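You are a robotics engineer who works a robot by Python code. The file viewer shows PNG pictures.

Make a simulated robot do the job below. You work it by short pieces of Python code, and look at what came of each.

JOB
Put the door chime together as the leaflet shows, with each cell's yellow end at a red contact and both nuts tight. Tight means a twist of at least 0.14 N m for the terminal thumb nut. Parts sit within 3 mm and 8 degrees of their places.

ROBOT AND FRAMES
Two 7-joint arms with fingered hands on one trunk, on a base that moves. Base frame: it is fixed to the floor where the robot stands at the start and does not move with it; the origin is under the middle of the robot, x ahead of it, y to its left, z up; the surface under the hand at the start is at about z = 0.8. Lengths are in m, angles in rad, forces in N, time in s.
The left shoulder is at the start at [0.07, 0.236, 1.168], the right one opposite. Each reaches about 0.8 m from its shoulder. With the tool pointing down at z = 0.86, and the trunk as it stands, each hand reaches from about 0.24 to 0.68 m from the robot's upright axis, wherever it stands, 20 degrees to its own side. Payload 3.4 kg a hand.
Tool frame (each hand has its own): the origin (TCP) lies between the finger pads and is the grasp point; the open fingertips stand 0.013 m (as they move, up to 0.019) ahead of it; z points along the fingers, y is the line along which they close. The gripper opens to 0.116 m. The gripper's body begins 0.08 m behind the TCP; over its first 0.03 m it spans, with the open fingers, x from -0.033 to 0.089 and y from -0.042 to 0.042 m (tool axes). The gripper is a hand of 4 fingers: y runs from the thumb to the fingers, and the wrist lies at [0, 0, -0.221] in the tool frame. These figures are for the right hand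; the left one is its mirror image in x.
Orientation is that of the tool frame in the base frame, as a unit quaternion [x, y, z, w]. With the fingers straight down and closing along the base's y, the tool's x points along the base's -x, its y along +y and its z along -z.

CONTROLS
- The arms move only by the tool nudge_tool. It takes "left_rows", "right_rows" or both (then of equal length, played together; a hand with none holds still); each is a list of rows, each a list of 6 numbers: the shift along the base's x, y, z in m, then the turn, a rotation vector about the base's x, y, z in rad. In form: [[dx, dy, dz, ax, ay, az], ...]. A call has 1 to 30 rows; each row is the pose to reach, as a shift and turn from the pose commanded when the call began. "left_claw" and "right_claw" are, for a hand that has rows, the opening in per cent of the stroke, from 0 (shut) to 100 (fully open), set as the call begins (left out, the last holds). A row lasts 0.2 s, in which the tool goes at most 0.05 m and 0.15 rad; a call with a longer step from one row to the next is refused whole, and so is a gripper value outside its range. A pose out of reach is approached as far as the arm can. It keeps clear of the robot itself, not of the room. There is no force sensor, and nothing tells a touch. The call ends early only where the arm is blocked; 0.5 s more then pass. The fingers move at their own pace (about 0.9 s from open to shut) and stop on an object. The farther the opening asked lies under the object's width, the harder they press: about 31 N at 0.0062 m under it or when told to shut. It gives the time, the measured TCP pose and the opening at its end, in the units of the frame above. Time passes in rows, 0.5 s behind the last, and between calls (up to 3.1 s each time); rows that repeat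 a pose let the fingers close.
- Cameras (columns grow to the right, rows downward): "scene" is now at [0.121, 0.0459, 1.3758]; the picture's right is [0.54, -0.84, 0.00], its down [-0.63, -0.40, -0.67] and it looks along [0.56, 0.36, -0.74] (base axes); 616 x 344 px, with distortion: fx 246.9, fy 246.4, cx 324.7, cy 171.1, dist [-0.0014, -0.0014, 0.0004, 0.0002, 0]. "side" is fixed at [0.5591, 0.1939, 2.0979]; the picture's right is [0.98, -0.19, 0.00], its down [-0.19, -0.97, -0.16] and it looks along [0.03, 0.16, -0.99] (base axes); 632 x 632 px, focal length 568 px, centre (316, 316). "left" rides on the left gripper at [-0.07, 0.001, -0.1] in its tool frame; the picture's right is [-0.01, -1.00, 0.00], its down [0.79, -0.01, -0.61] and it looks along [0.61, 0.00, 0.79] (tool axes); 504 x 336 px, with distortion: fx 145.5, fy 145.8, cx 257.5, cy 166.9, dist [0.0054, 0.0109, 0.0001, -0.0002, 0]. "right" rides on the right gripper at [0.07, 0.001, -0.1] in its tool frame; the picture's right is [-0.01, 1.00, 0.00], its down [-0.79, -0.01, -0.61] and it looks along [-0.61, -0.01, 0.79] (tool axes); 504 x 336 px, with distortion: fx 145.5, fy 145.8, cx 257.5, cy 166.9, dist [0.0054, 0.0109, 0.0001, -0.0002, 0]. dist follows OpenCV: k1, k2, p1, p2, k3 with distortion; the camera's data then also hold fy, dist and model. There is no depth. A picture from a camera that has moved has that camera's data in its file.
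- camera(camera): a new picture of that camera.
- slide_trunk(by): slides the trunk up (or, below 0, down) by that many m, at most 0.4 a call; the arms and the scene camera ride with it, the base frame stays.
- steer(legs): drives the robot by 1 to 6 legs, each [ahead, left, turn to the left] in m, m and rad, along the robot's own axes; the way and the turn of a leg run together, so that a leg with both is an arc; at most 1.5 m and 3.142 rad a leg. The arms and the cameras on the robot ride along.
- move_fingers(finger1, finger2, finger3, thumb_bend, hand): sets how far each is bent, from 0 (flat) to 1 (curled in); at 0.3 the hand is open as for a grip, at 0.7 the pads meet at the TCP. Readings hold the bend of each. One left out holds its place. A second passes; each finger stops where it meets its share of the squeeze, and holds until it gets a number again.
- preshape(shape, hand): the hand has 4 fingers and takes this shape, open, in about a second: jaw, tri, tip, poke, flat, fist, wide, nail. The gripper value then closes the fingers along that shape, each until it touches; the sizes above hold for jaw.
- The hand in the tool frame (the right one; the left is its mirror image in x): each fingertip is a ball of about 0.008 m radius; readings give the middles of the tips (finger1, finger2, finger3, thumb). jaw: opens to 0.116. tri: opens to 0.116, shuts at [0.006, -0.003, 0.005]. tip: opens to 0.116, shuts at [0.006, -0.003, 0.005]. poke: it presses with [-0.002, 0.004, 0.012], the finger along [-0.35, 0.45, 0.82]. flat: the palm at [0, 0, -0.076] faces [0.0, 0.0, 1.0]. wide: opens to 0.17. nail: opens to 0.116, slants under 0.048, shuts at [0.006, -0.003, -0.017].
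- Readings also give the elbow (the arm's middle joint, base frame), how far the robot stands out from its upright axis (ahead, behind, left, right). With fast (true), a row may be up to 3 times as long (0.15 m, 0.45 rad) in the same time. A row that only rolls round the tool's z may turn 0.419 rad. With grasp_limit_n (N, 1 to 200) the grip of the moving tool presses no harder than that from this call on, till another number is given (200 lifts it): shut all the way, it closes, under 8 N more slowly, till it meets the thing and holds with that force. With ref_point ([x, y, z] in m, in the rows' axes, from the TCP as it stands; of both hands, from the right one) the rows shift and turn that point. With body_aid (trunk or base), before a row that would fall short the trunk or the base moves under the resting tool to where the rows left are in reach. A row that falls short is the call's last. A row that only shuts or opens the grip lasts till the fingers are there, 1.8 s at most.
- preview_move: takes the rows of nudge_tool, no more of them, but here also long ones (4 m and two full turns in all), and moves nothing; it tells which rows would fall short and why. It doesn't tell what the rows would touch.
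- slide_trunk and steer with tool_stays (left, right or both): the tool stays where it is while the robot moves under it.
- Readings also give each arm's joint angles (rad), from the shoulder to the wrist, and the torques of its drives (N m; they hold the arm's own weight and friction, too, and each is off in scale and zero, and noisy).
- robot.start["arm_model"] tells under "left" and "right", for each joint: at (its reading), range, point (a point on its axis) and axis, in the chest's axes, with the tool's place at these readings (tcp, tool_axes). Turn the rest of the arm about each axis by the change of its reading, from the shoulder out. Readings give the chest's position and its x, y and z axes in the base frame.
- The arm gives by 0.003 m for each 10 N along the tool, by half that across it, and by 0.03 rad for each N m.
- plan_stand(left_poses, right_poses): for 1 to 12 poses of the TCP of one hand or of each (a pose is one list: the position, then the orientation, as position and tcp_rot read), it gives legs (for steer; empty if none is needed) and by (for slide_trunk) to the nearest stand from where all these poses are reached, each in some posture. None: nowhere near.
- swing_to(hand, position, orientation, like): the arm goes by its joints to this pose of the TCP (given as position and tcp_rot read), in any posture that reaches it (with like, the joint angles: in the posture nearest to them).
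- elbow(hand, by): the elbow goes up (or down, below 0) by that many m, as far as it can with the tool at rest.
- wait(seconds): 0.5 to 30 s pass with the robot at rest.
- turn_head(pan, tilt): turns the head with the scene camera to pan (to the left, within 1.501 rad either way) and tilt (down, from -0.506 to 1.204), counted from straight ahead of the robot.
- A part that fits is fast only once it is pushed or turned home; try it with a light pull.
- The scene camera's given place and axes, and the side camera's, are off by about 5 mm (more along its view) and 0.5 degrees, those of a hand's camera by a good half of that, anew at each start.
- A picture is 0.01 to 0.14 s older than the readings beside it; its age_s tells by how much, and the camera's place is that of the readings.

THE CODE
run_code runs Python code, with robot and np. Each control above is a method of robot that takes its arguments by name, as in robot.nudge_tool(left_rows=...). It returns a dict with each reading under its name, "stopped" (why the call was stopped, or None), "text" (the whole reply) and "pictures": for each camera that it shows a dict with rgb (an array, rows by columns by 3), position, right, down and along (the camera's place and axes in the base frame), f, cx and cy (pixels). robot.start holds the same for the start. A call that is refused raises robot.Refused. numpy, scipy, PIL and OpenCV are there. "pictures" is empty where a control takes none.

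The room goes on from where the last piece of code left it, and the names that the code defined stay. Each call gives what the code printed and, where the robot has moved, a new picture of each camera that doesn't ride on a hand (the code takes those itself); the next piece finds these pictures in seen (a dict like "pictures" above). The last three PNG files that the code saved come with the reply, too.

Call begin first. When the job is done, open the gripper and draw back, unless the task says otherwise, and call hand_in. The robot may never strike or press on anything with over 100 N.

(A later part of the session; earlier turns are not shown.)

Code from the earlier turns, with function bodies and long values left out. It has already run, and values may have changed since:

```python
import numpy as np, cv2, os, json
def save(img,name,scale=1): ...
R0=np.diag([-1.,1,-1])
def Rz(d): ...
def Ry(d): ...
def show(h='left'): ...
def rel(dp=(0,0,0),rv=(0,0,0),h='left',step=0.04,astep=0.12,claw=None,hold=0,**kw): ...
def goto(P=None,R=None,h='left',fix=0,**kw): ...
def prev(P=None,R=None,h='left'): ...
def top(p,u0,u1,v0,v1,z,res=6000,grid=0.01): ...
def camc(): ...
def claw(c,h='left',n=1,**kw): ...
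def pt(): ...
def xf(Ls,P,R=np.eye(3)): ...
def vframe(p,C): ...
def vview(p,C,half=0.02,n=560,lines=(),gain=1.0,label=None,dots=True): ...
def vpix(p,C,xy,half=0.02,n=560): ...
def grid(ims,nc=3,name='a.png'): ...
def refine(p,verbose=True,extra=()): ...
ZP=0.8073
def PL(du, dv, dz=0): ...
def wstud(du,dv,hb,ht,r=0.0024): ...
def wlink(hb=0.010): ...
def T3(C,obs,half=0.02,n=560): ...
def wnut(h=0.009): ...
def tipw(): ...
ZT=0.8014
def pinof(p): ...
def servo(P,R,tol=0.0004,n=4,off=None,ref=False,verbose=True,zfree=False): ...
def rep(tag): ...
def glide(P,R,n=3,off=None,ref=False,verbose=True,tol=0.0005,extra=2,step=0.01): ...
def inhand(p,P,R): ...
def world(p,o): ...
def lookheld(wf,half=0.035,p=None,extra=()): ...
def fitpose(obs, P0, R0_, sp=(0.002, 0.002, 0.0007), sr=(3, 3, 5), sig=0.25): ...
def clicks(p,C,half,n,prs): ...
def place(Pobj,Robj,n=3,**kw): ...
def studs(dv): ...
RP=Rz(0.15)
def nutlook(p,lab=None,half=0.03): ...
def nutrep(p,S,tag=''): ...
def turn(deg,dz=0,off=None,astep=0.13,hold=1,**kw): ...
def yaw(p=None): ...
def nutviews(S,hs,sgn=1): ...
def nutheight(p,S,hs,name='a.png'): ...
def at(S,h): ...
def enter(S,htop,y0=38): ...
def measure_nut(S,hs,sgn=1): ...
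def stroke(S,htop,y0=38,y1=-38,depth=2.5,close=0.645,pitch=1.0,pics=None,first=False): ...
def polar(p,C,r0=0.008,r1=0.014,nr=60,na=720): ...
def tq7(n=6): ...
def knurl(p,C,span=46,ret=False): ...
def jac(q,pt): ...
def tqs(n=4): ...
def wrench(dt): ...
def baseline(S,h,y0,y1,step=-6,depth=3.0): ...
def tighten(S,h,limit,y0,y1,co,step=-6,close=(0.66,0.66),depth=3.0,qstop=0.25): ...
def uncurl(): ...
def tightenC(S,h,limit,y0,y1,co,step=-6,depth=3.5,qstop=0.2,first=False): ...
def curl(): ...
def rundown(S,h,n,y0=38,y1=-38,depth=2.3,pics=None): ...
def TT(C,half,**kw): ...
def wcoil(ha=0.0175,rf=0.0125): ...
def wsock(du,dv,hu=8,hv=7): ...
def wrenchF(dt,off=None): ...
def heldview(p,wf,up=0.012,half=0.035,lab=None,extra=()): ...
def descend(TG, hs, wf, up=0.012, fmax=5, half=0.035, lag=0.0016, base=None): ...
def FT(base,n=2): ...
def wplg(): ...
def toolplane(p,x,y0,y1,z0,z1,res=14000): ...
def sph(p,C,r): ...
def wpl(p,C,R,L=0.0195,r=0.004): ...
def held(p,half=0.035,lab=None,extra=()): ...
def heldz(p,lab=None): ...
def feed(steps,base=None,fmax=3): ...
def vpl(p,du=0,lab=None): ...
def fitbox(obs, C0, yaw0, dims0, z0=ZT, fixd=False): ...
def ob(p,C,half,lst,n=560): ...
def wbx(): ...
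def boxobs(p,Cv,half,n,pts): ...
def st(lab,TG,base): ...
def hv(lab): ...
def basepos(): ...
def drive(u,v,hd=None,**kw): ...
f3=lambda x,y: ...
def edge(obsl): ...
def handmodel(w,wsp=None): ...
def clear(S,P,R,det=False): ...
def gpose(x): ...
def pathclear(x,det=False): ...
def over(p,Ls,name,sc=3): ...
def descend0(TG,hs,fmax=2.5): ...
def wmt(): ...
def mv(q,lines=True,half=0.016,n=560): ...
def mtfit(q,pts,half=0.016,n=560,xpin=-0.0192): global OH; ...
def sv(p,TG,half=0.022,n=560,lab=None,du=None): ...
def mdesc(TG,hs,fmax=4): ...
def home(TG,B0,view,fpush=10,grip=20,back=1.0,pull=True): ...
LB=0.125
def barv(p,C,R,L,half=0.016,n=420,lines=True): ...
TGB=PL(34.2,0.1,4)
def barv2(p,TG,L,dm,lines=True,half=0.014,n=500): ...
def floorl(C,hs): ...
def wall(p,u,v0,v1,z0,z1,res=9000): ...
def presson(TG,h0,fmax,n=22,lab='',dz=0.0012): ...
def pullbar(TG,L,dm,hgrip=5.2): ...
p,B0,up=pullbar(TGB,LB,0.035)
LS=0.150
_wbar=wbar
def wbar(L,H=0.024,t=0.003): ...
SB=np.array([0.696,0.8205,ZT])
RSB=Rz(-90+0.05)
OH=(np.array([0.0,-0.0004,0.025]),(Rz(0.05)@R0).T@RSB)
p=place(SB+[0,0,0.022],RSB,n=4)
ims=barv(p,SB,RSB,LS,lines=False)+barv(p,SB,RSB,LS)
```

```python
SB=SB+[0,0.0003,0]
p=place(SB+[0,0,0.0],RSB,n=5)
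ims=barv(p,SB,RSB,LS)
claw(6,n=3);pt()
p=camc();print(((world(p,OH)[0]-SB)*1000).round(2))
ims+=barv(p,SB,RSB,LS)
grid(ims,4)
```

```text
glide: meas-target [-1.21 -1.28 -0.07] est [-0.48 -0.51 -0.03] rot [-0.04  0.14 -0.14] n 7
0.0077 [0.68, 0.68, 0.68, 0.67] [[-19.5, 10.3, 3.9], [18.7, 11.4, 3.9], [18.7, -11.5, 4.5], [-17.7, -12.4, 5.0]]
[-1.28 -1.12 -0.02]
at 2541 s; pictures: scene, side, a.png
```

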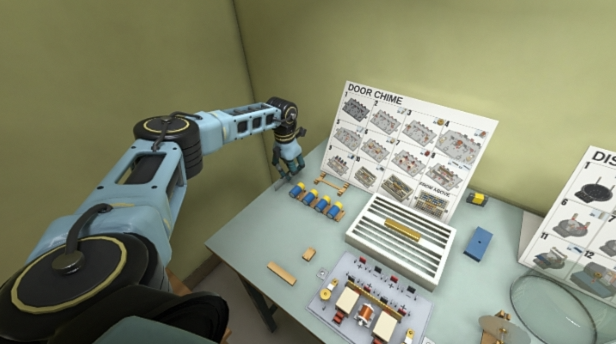

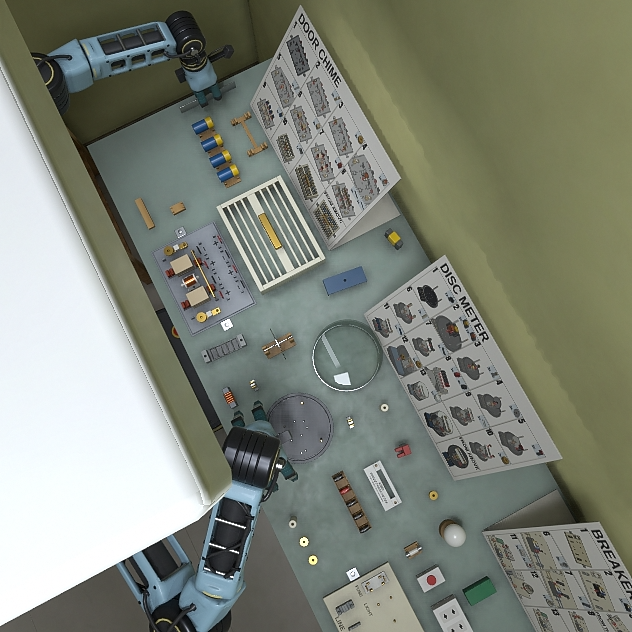

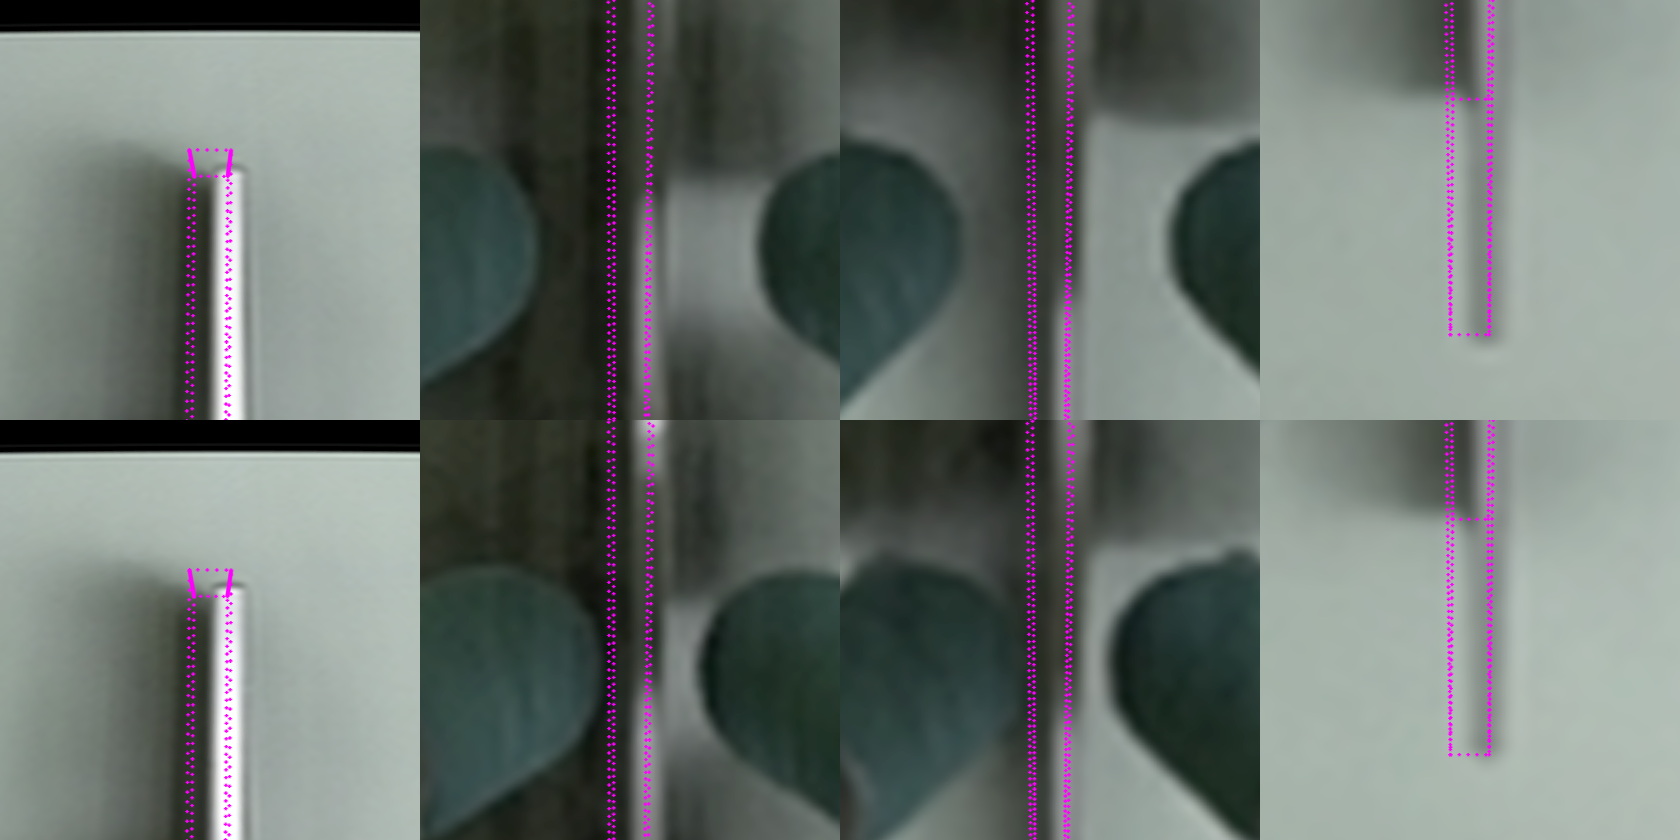

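```python
claw(0,n=4,grasp_limit_n=6);pt()
claw(0,n=3,grasp_limit_n=14);pt()
p=camc();ims=barv(p,*world(p,OH),LS)
rel([0,0,0.012],step=0.003,hold=1);pt()
rel([0,0,0.06],step=0.01,hold=1)
p=camc();ims+=barv(p,*world(p,OH),LS)
grid(ims,4)
```

```text
0.0003 [0.7, 0.7, 0.71, 0.71] [[-19.3, 6.5, 3.7], [19.2, 8.1, 4.6], [19.4, -6.0, 3.9], [-17.9, -7.0, 3.4]]
0.0008 [0.71, 0.71, 0.71, 0.72] [[-19.3, 6.5, 3.7], [18.7, 7.1, 3.9], [19.4, -6.0, 3.9], [-18.2, -5.7, 2.8]]
0.0008 [0.71, 0.71, 0.71, 0.72] [[-19.3, 6.5, 3.7], [18.7, 7.1, 3.9], [19.4, -6.0, 3.9], [-18.2, -5.7, 2.8]]
at 2546 s; pictures: scene, side, a.png
```

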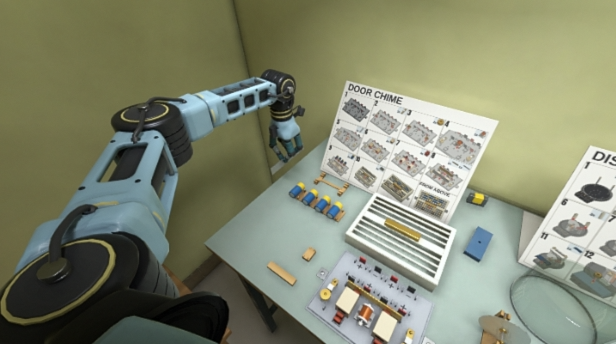

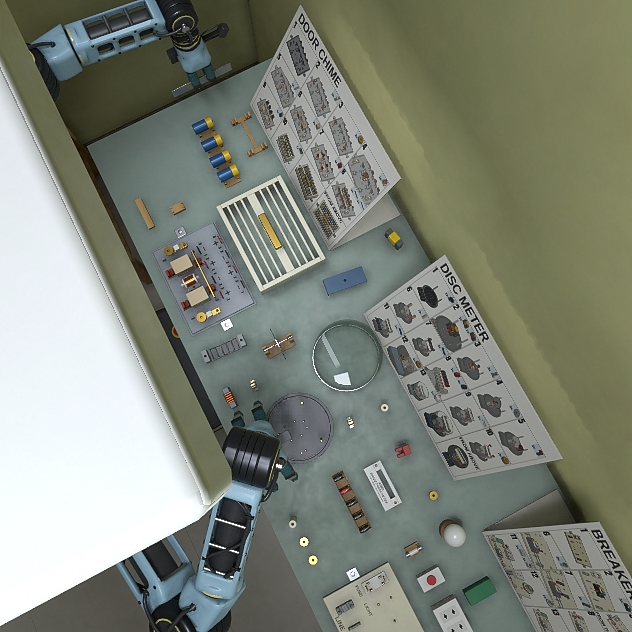

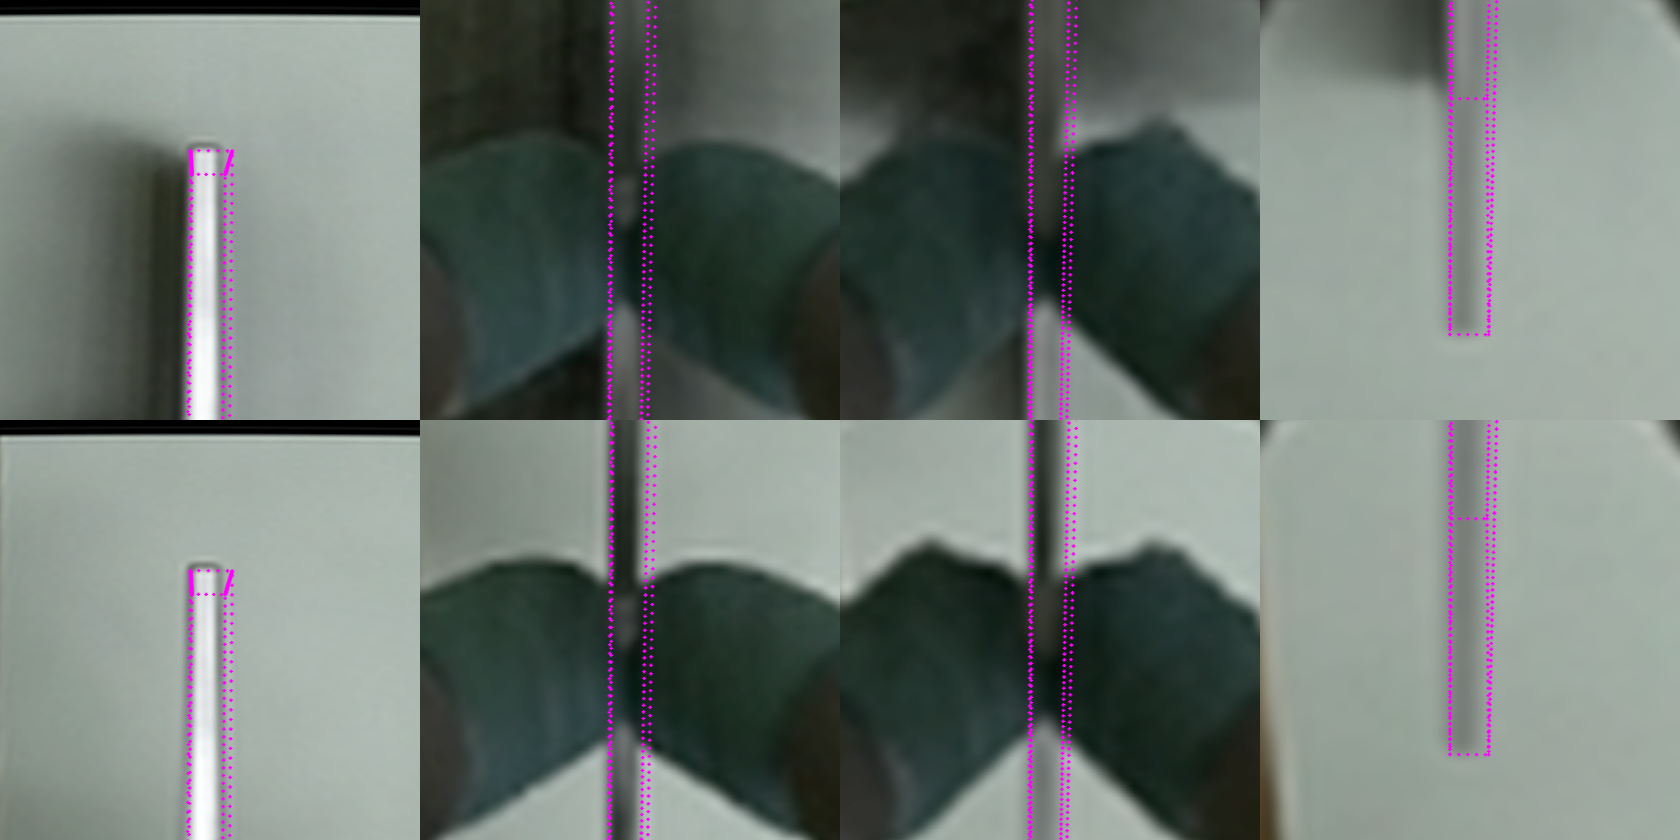

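```python
OH=(np.array([-0.00015,0.0,0.025]),OH[1])
goto([0.64,0.74,0.935],R0,step=0.02)
drive(0.06,0.31,0)
show()
TGS=PL(-34,0,6)
Rt=RP@OH[1].T
goto([0.50,0.60,0.935],Rz(45)@R0,step=0.02)
Pt=TGS+[0,0,0.085]-Rt@OH[0]
prev(Pt,Rt)
goto(Pt,Rt,step=0.02);show()
p=place(TGS+[0,0,0.040],RP,n=3,ref=True)
show()
over(p,xf(wbar(LS),TGS,RP),'b.png')
grid(barv2(p,TGS,LS,0.042,False)+barv2(p,TGS,LS,0.042,True),3)
```

```text
base [ 0.058  0.307 -0.156] None
left P [0.5412 0.7069 0.9351] rpy [ 0.02  0.11 -0.27] w 0.0004 q [1.531, 1.229, -1.553, 1.618, -1.585, 1.55, -1.185] stop None
every row is in reach
left fingertips at the last pose, as now bent (base frame): [[0.276, 0.542, 0.92], [0.287, 0.506, 0.92], [0.3, 0.509, 0.92], [0.289, 0.545, 0.92]]
left P [0.4271 0.4206 0.9238] rpy [ 0.27 -0.37 90.07] w 0.0004 q [1.482, 0.754, -1.553, 2.152, -1.648, 1.574, 1.403] stop None
glide: meas-target [0.25 0.48 0.02] est [0.1  0.19 0.01] rot [-0.15  0.13 -0.05] n 4
left P [0.4277 0.4207 0.8794] rpy [ 0.02  0.16 90.23] w 0.0004 q [1.408, 0.75, -1.639, 2.129, -1.766, 1.482, 1.395] stop None
at 2558 s; pictures: scene, side, b.png, a.png
```

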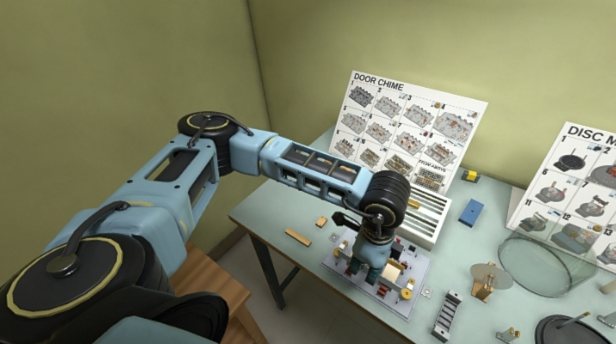

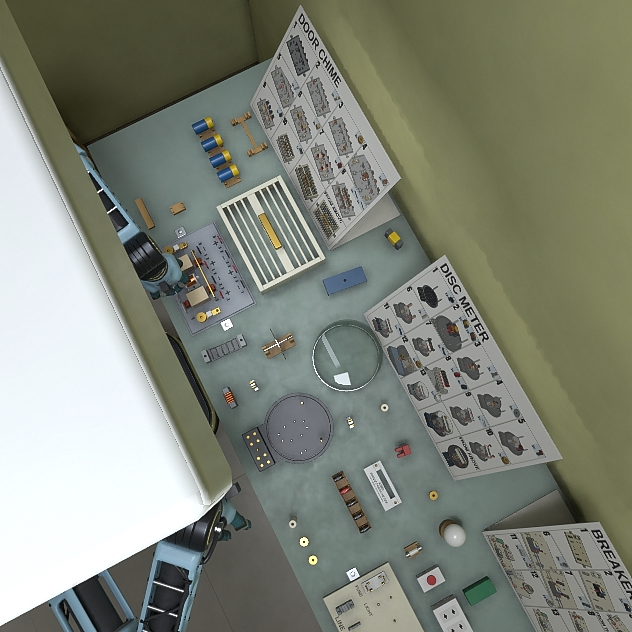

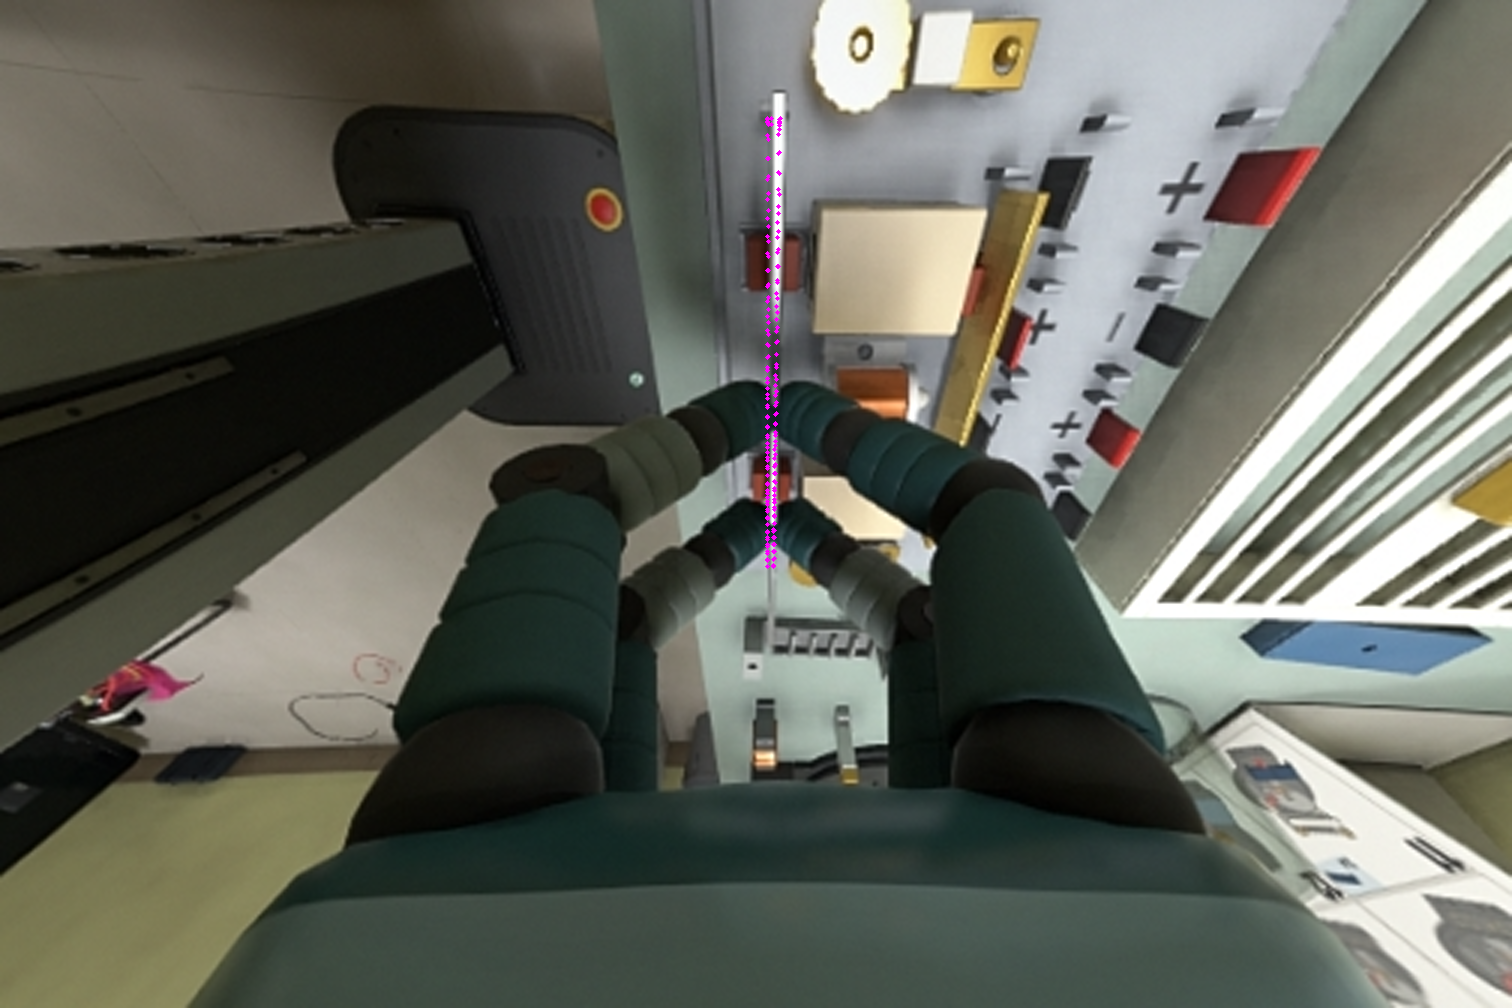

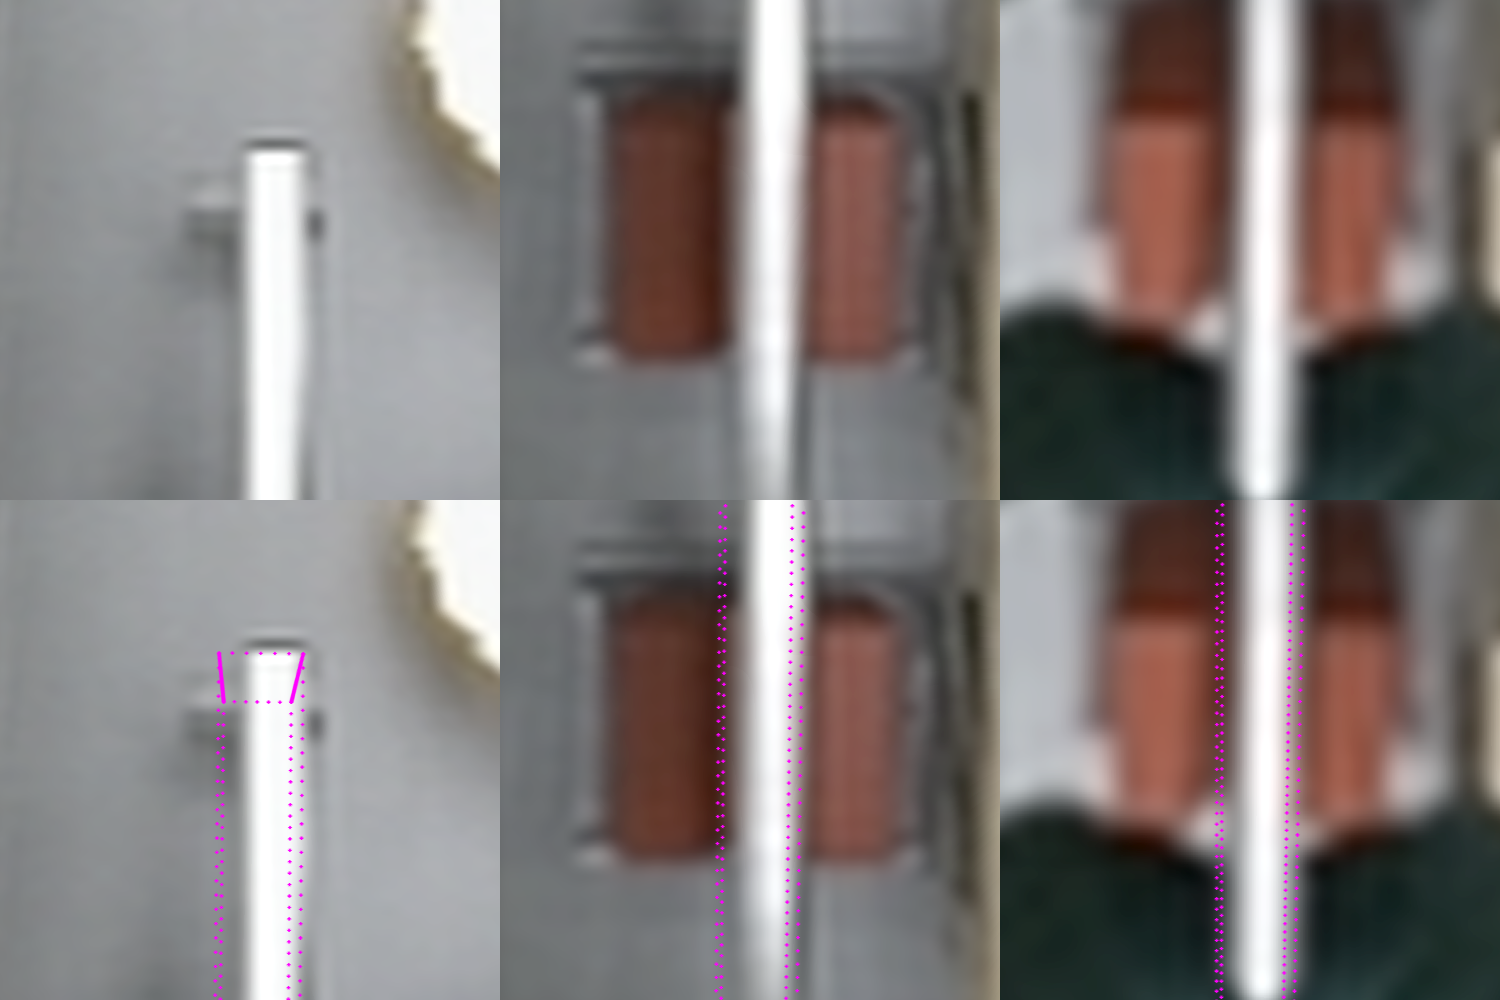

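```python
OH=(np.array([-0.00025,-0.0005,0.025]),OH[1])
p=place(TGS+[0,0,0.014],RP,n=4,ref=True)
C,Rr=world(p,OH);print(((C-TGS)*1000).round(2))
grid(barv2(p,TGS,LS,0.042,False)+barv2(p,TGS,LS,0.042,True),3)
```

```text
glide: meas-target [-0.28  0.19  0.12] est [-0.11  0.08  0.05] rot [-0.06  0.12 -0.08] n 4
[-0.28  0.19 14.12]
at 2560 s; pictures: scene, side, a.png
```

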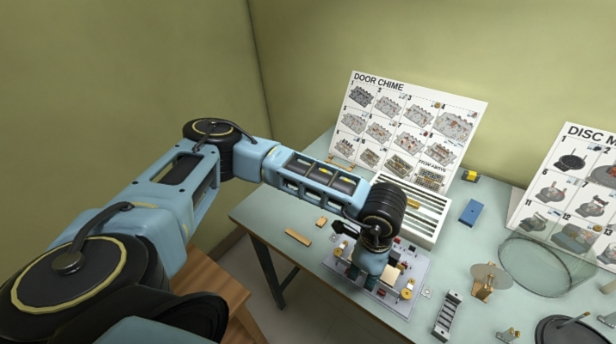

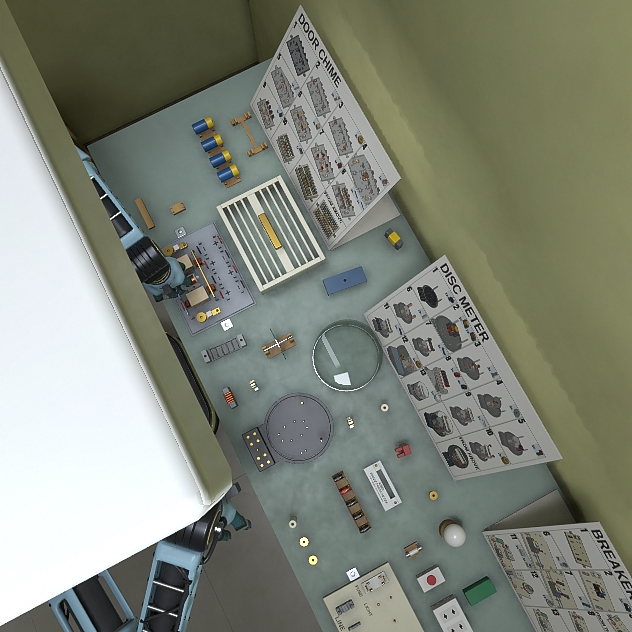

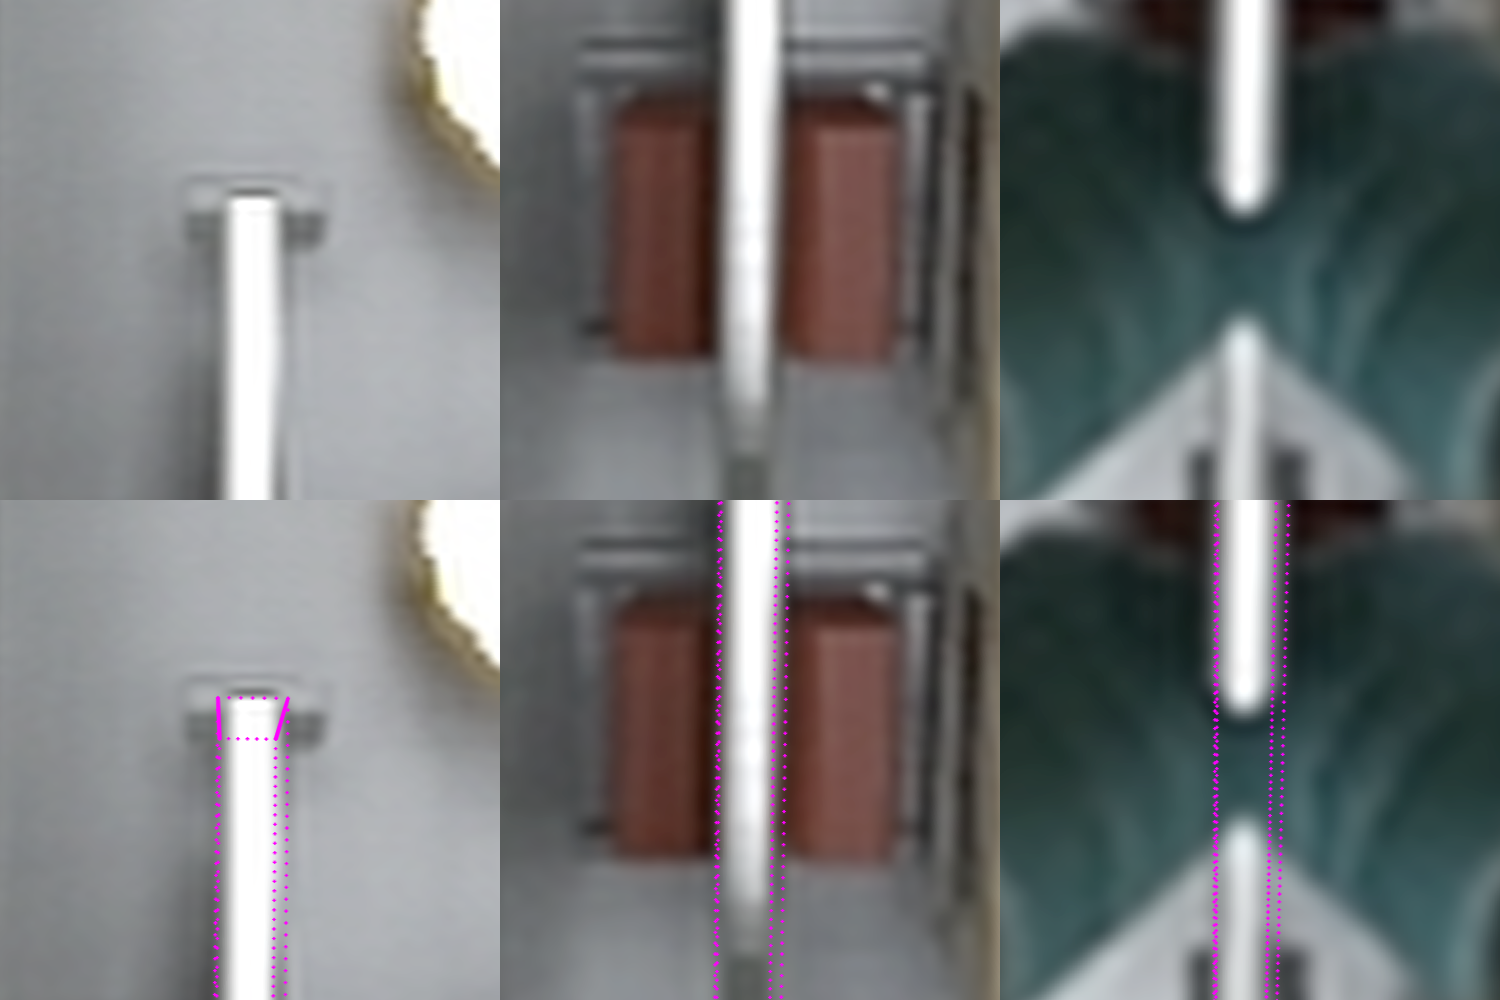

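```python
rel([0.0001,-0.0003,-0.002],hold=1,step=0.002)
B0=tqs(3)
p,F=st('h12',TGS,B0)
ims=[]
for k in range(12):
    rel([0,0,-(0.002 if k<4 else 0.001)],hold=1,step=0.002)
    p,F=st('k%d'%k,TGS,B0)
    if k==2: ims+=barv2(p,TGS,LS,0.042,True)
    if -F[2]>4.5: break
ims+=barv2(p,TGS,LS,0.042,True)
grid(ims,3)
```

```text
h12 obj-target [-0.12 -0.75 12.34] F [-0.  -0.   0.1] [[-19.5, 5.9, 4.1], [-18.0, -5.6, 4.4]]
k0 obj-target [ 0.06 -1.    9.27] F [-0.1  0.  -0.1] [[-18.7, 5.7, 2.5], [-17.8, -7.4, 3.9]]
k1 obj-target [-0.46  0.03  8.71] F [-0.1  0.3 -1.4] [[-18.7, 5.7, 2.5], [-17.8, -7.4, 3.9]]
k2 obj-target [-0.   -0.16  5.96] F [-1.1  0.5  0. ] [[-18.7, 5.7, 2.5], [-17.8, -7.4, 3.9]]
k3 obj-target [-0.15 -0.46  4.27] F [-1.  -0.  -1.1] [[-18.7, 5.7, 2.5], [-17.8, -7.4, 3.9]]
k4 obj-target [-0.34 -0.76  3.13] F [-1.4 -0.1 -1.2] [[-18.7, 5.7, 2.5], [-17.8, -7.4, 3.9]]
k5 obj-target [ 0.15 -0.56  2.56] F [-0.8  0.  -0.5] [[-18.7, 5.7, 2.5], [-17.8, -7.4, 3.9]]
k6 obj-target [ 0.18 -0.89  0.76] F [-1.  -0.1 -1.1] [[-18.7, 5.7, 2.5], [-17.8, -7.4, 3.9]]
k7 obj-target [-0.26 -0.58  0.13] F [-1.5 -0.1 -1.1] [[-19.0, 6.6, 4.1], [-18.1, -6.5, 4.0]]
k8 obj-target [-0.32 -0.7   0.03] F [-1.9 -0.7 -1.6] [[-18.7, 5.7, 3.1], [-18.1, -6.5, 4.0]]
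k9 obj-target [-0.18 -0.77 -0.27] F [-2.3 -0.9 -3.9] [[-18.7, 5.7, 3.1], [-18.1, -6.5, 4.0]]
k10 obj-target [-0.1  -0.8  -0.54] F [-2.  -1.2 -6.6] [[-18.7, 5.7, 3.1], [-18.1, -6.5, 4.0]]
at 2575 s; pictures: scene, side, a.png
```

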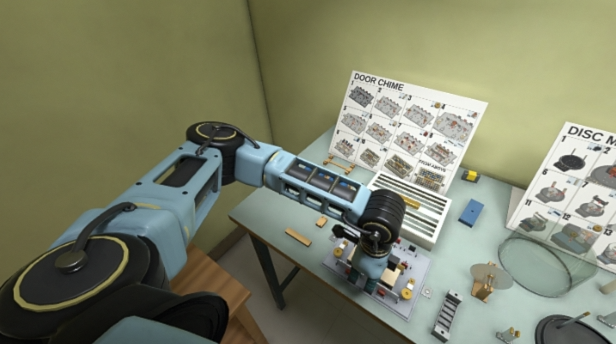

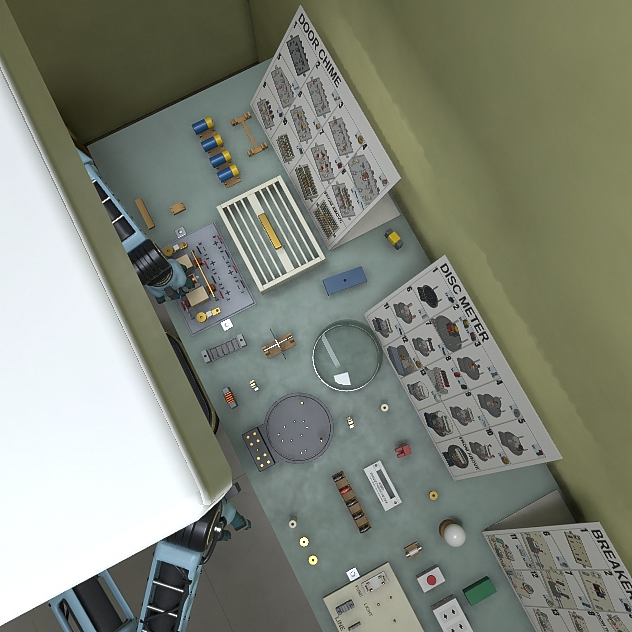

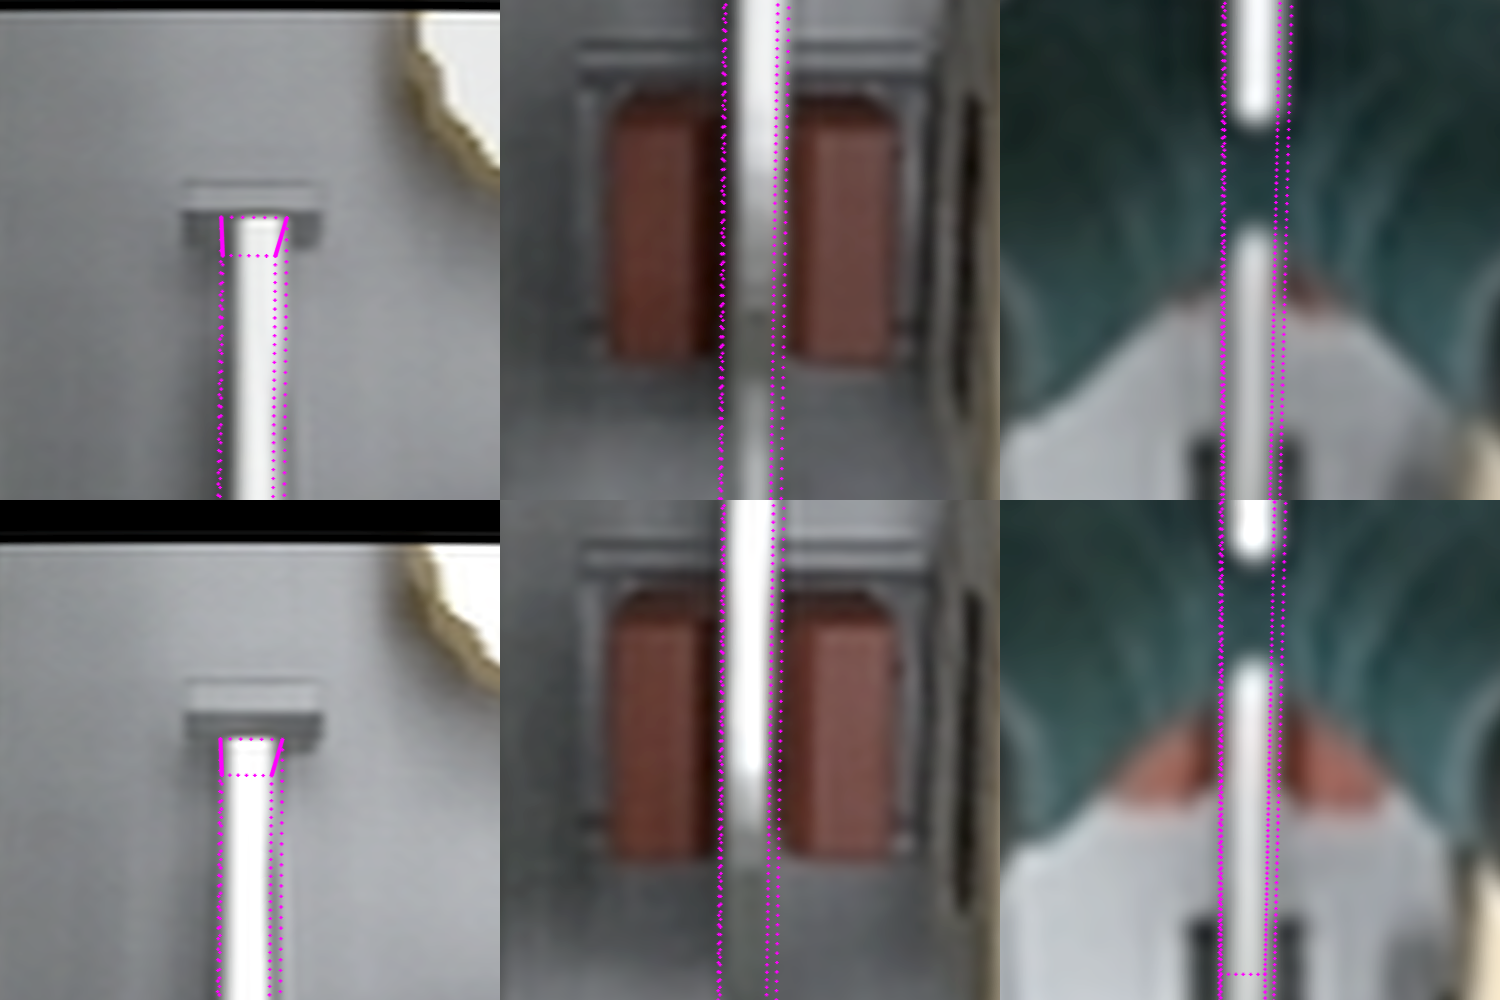

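```python
rel([0.0004,0.0006,0.0022],hold=1,step=0.002);p,F=st('re',TGS,B0)
claw(0,n=2,grasp_limit_n=22)
tot=0
for k in range(10):
    rel([0,0,-0.0012],step=0.001,hold=1);tot+=1.2;p,F=st('push%d'%k,TGS,B0)
    if -F[2]>14:break
ims=barv2(p,TGS,LS,0.042,True)
for k in range(9):
    rel([0,0,0.0012],step=0.002,hold=1);p,F=st('up%d'%k,TGS,B0)
    C,_=world(p,OH)
    if F[2]>3 or (C-TGS)[2]>0.0012:break
ims+=barv2(p,TGS,LS,0.042,True)
grid(ims,3)
```

```text
re obj-target [-0.04 -0.24 -0.26] F [-1.6  1.9 -1.8] [[-18.6, 6.4, 3.0], [-18.1, -6.5, 4.0]]
push0 obj-target [ 0.27 -0.35 -0.49] F [-0.4  1.3 -4.4] [[-18.8, 6.1, 3.1], [-18.1, -6.5, 4.0]]
push1 obj-target [ 0.21 -0.23 -0.55] F [-0.8  2.2 -7. ] [[-18.8, 6.1, 3.1], [-18.1, -6.5, 4.0]]
push2 obj-target [ 0.36 -0.37 -0.71] F [-0.1  1.2 -8.9] [[-18.8, 6.1, 3.1], [-18.1, -6.5, 4.0]]
push3 obj-target [ 0.24 -0.33 -0.87] F [ -0.4   1.9 -11.6] [[-18.8, 6.1, 3.1], [-18.1, -6.5, 4.0]]
push4 obj-target [ 0.31 -0.38 -0.95] F [  0.3   0.9 -14.2] [[-18.8, 6.1, 3.1], [-18.1, -6.5, 4.0]]
up0 obj-target [ 0.35 -0.34 -0.98] F [ -0.2   2.  -11.9] [[-18.8, 6.1, 3.1], [-18.1, -6.5, 4.0]]
up1 obj-target [ 0.44 -0.29 -0.81] F [ 0.1  1.1 -9.2] [[-18.8, 6.1, 3.1], [-18.1, -6.5, 4.0]]
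up2 obj-target [ 0.24 -0.17 -0.66] F [-0.4  2.2 -6.6] [[-18.8, 6.1, 3.1], [-18.1, -6.5, 4.0]]
up3 obj-target [ 0.3  -0.18 -0.57] F [-0.1  1.4 -4.5] [[-18.8, 6.1, 3.1], [-18.1, -6.5, 4.0]]
up4 obj-target [ 0.44 -0.25 -0.46] F [ 0.4  0.9 -1.8] [[-18.8, 6.1, 3.1], [-18.1, -6.5, 4.0]]
up5 obj-target [0.41 0.34 0.08] F [-0.7  0.2  1.7] [[-18.8, 6.1, 3.1], [-18.1, -6.5, 4.0]]
up6 obj-target [ 0.13 -0.01  1.55] F [-1.6 -0.2  1.9] [[-18.8, 6.1, 3.1], [-18.1, -6.5, 4.0]]
at 2590 s; pictures: scene, side, a.png
```

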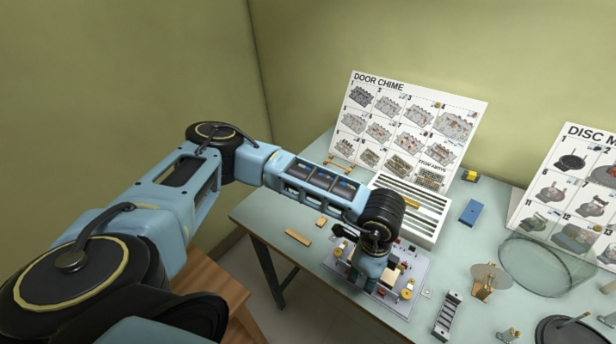

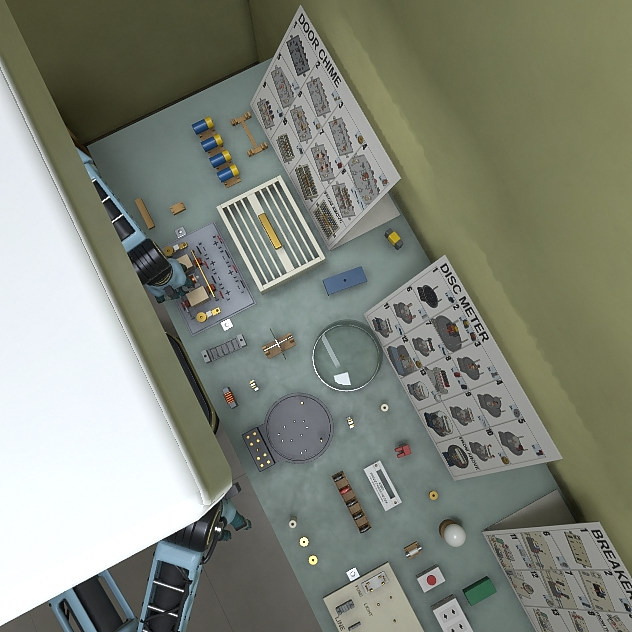

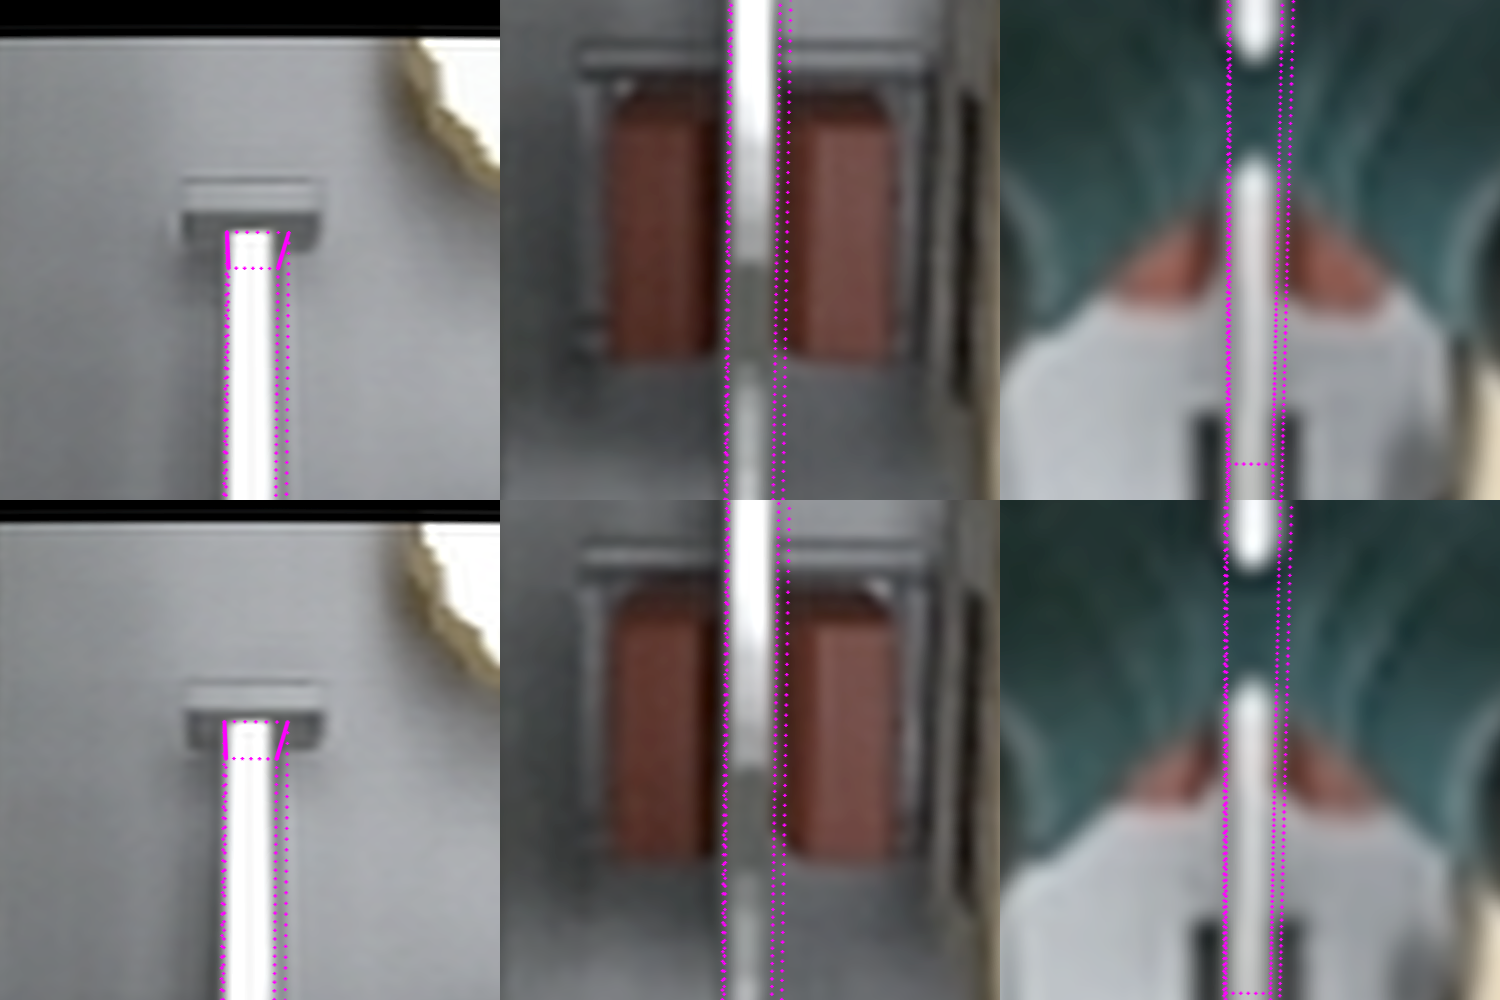

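```python
for k in range(6):
    rel([0,0,-0.001],hold=1,step=0.002);p,F=st('down%d'%k,TGS,B0)
    if -F[2]>3.5: break
rel([0,0,0.0008],hold=1,step=0.002)
claw(4,n=4,grasp_limit_n=14);pt()
rel([0,0,0.018],hold=1,step=0.003)
rel([0,0,0.04],hold=1,step=0.01)
claw(100,n=3)
goto([0.46,0.43,0.895],Rz(90)@R0,step=0.02)
p=refine(camc())
over(p,xf(wbar(LS),TGS,RP)+xf(wbar(LB),PL(34.2,0.1,6),RP),'b.png')
goto([0.50,0.42,0.90],Rz(0)@R0,step=0.02)
p=refine(camc());pE=p
over(p,xf(wbar(LS),TGS,RP)+xf(wbar(LB),PL(34.2,0.1,6),RP),'c.png')
save(top(p,0.40,0.58,0.31,0.53,ZP+0.018,6000),'a.png')
```

```text
down0 obj-target [0.34 0.13 1.02] F [-0.3  0.1 -0.1] [[-18.8, 6.1, 3.1], [-18.1, -6.5, 4.0]]
down1 obj-target [ 0.03  0.34 -0.12] F [-1.1  0.2 -0.8] [[-18.8, 6.1, 3.1], [-18.1, -6.5, 4.0]]
down2 obj-target [ 0.15  0.5  -0.21] F [-0.3  0.3 -1.3] [[-18.8, 6.1, 3.1], [-18.1, -6.5, 4.0]]
down3 obj-target [ 0.33  0.44 -0.29] F [ 0.3  0.5 -4.3] [[-18.8, 6.1, 3.1], [-18.1, -6.5, 4.0]]
0.0063 [0.7, 0.7, 0.7, 0.68] [[-18.5, 9.5, 3.1], [19.0, 8.6, 3.6], [18.7, -8.2, 4.7], [-18.1, -7.9, 3.0]]
refine 8 [-0.7  -0.42 -0.4 ] [-0.01  0.08 -0.  ]
refine 7 [0.28 0.01 0.07] [ 0.02 -0.03  0.08]
at 2606 s; pictures: scene, side, b.png, c.png, a.png
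```

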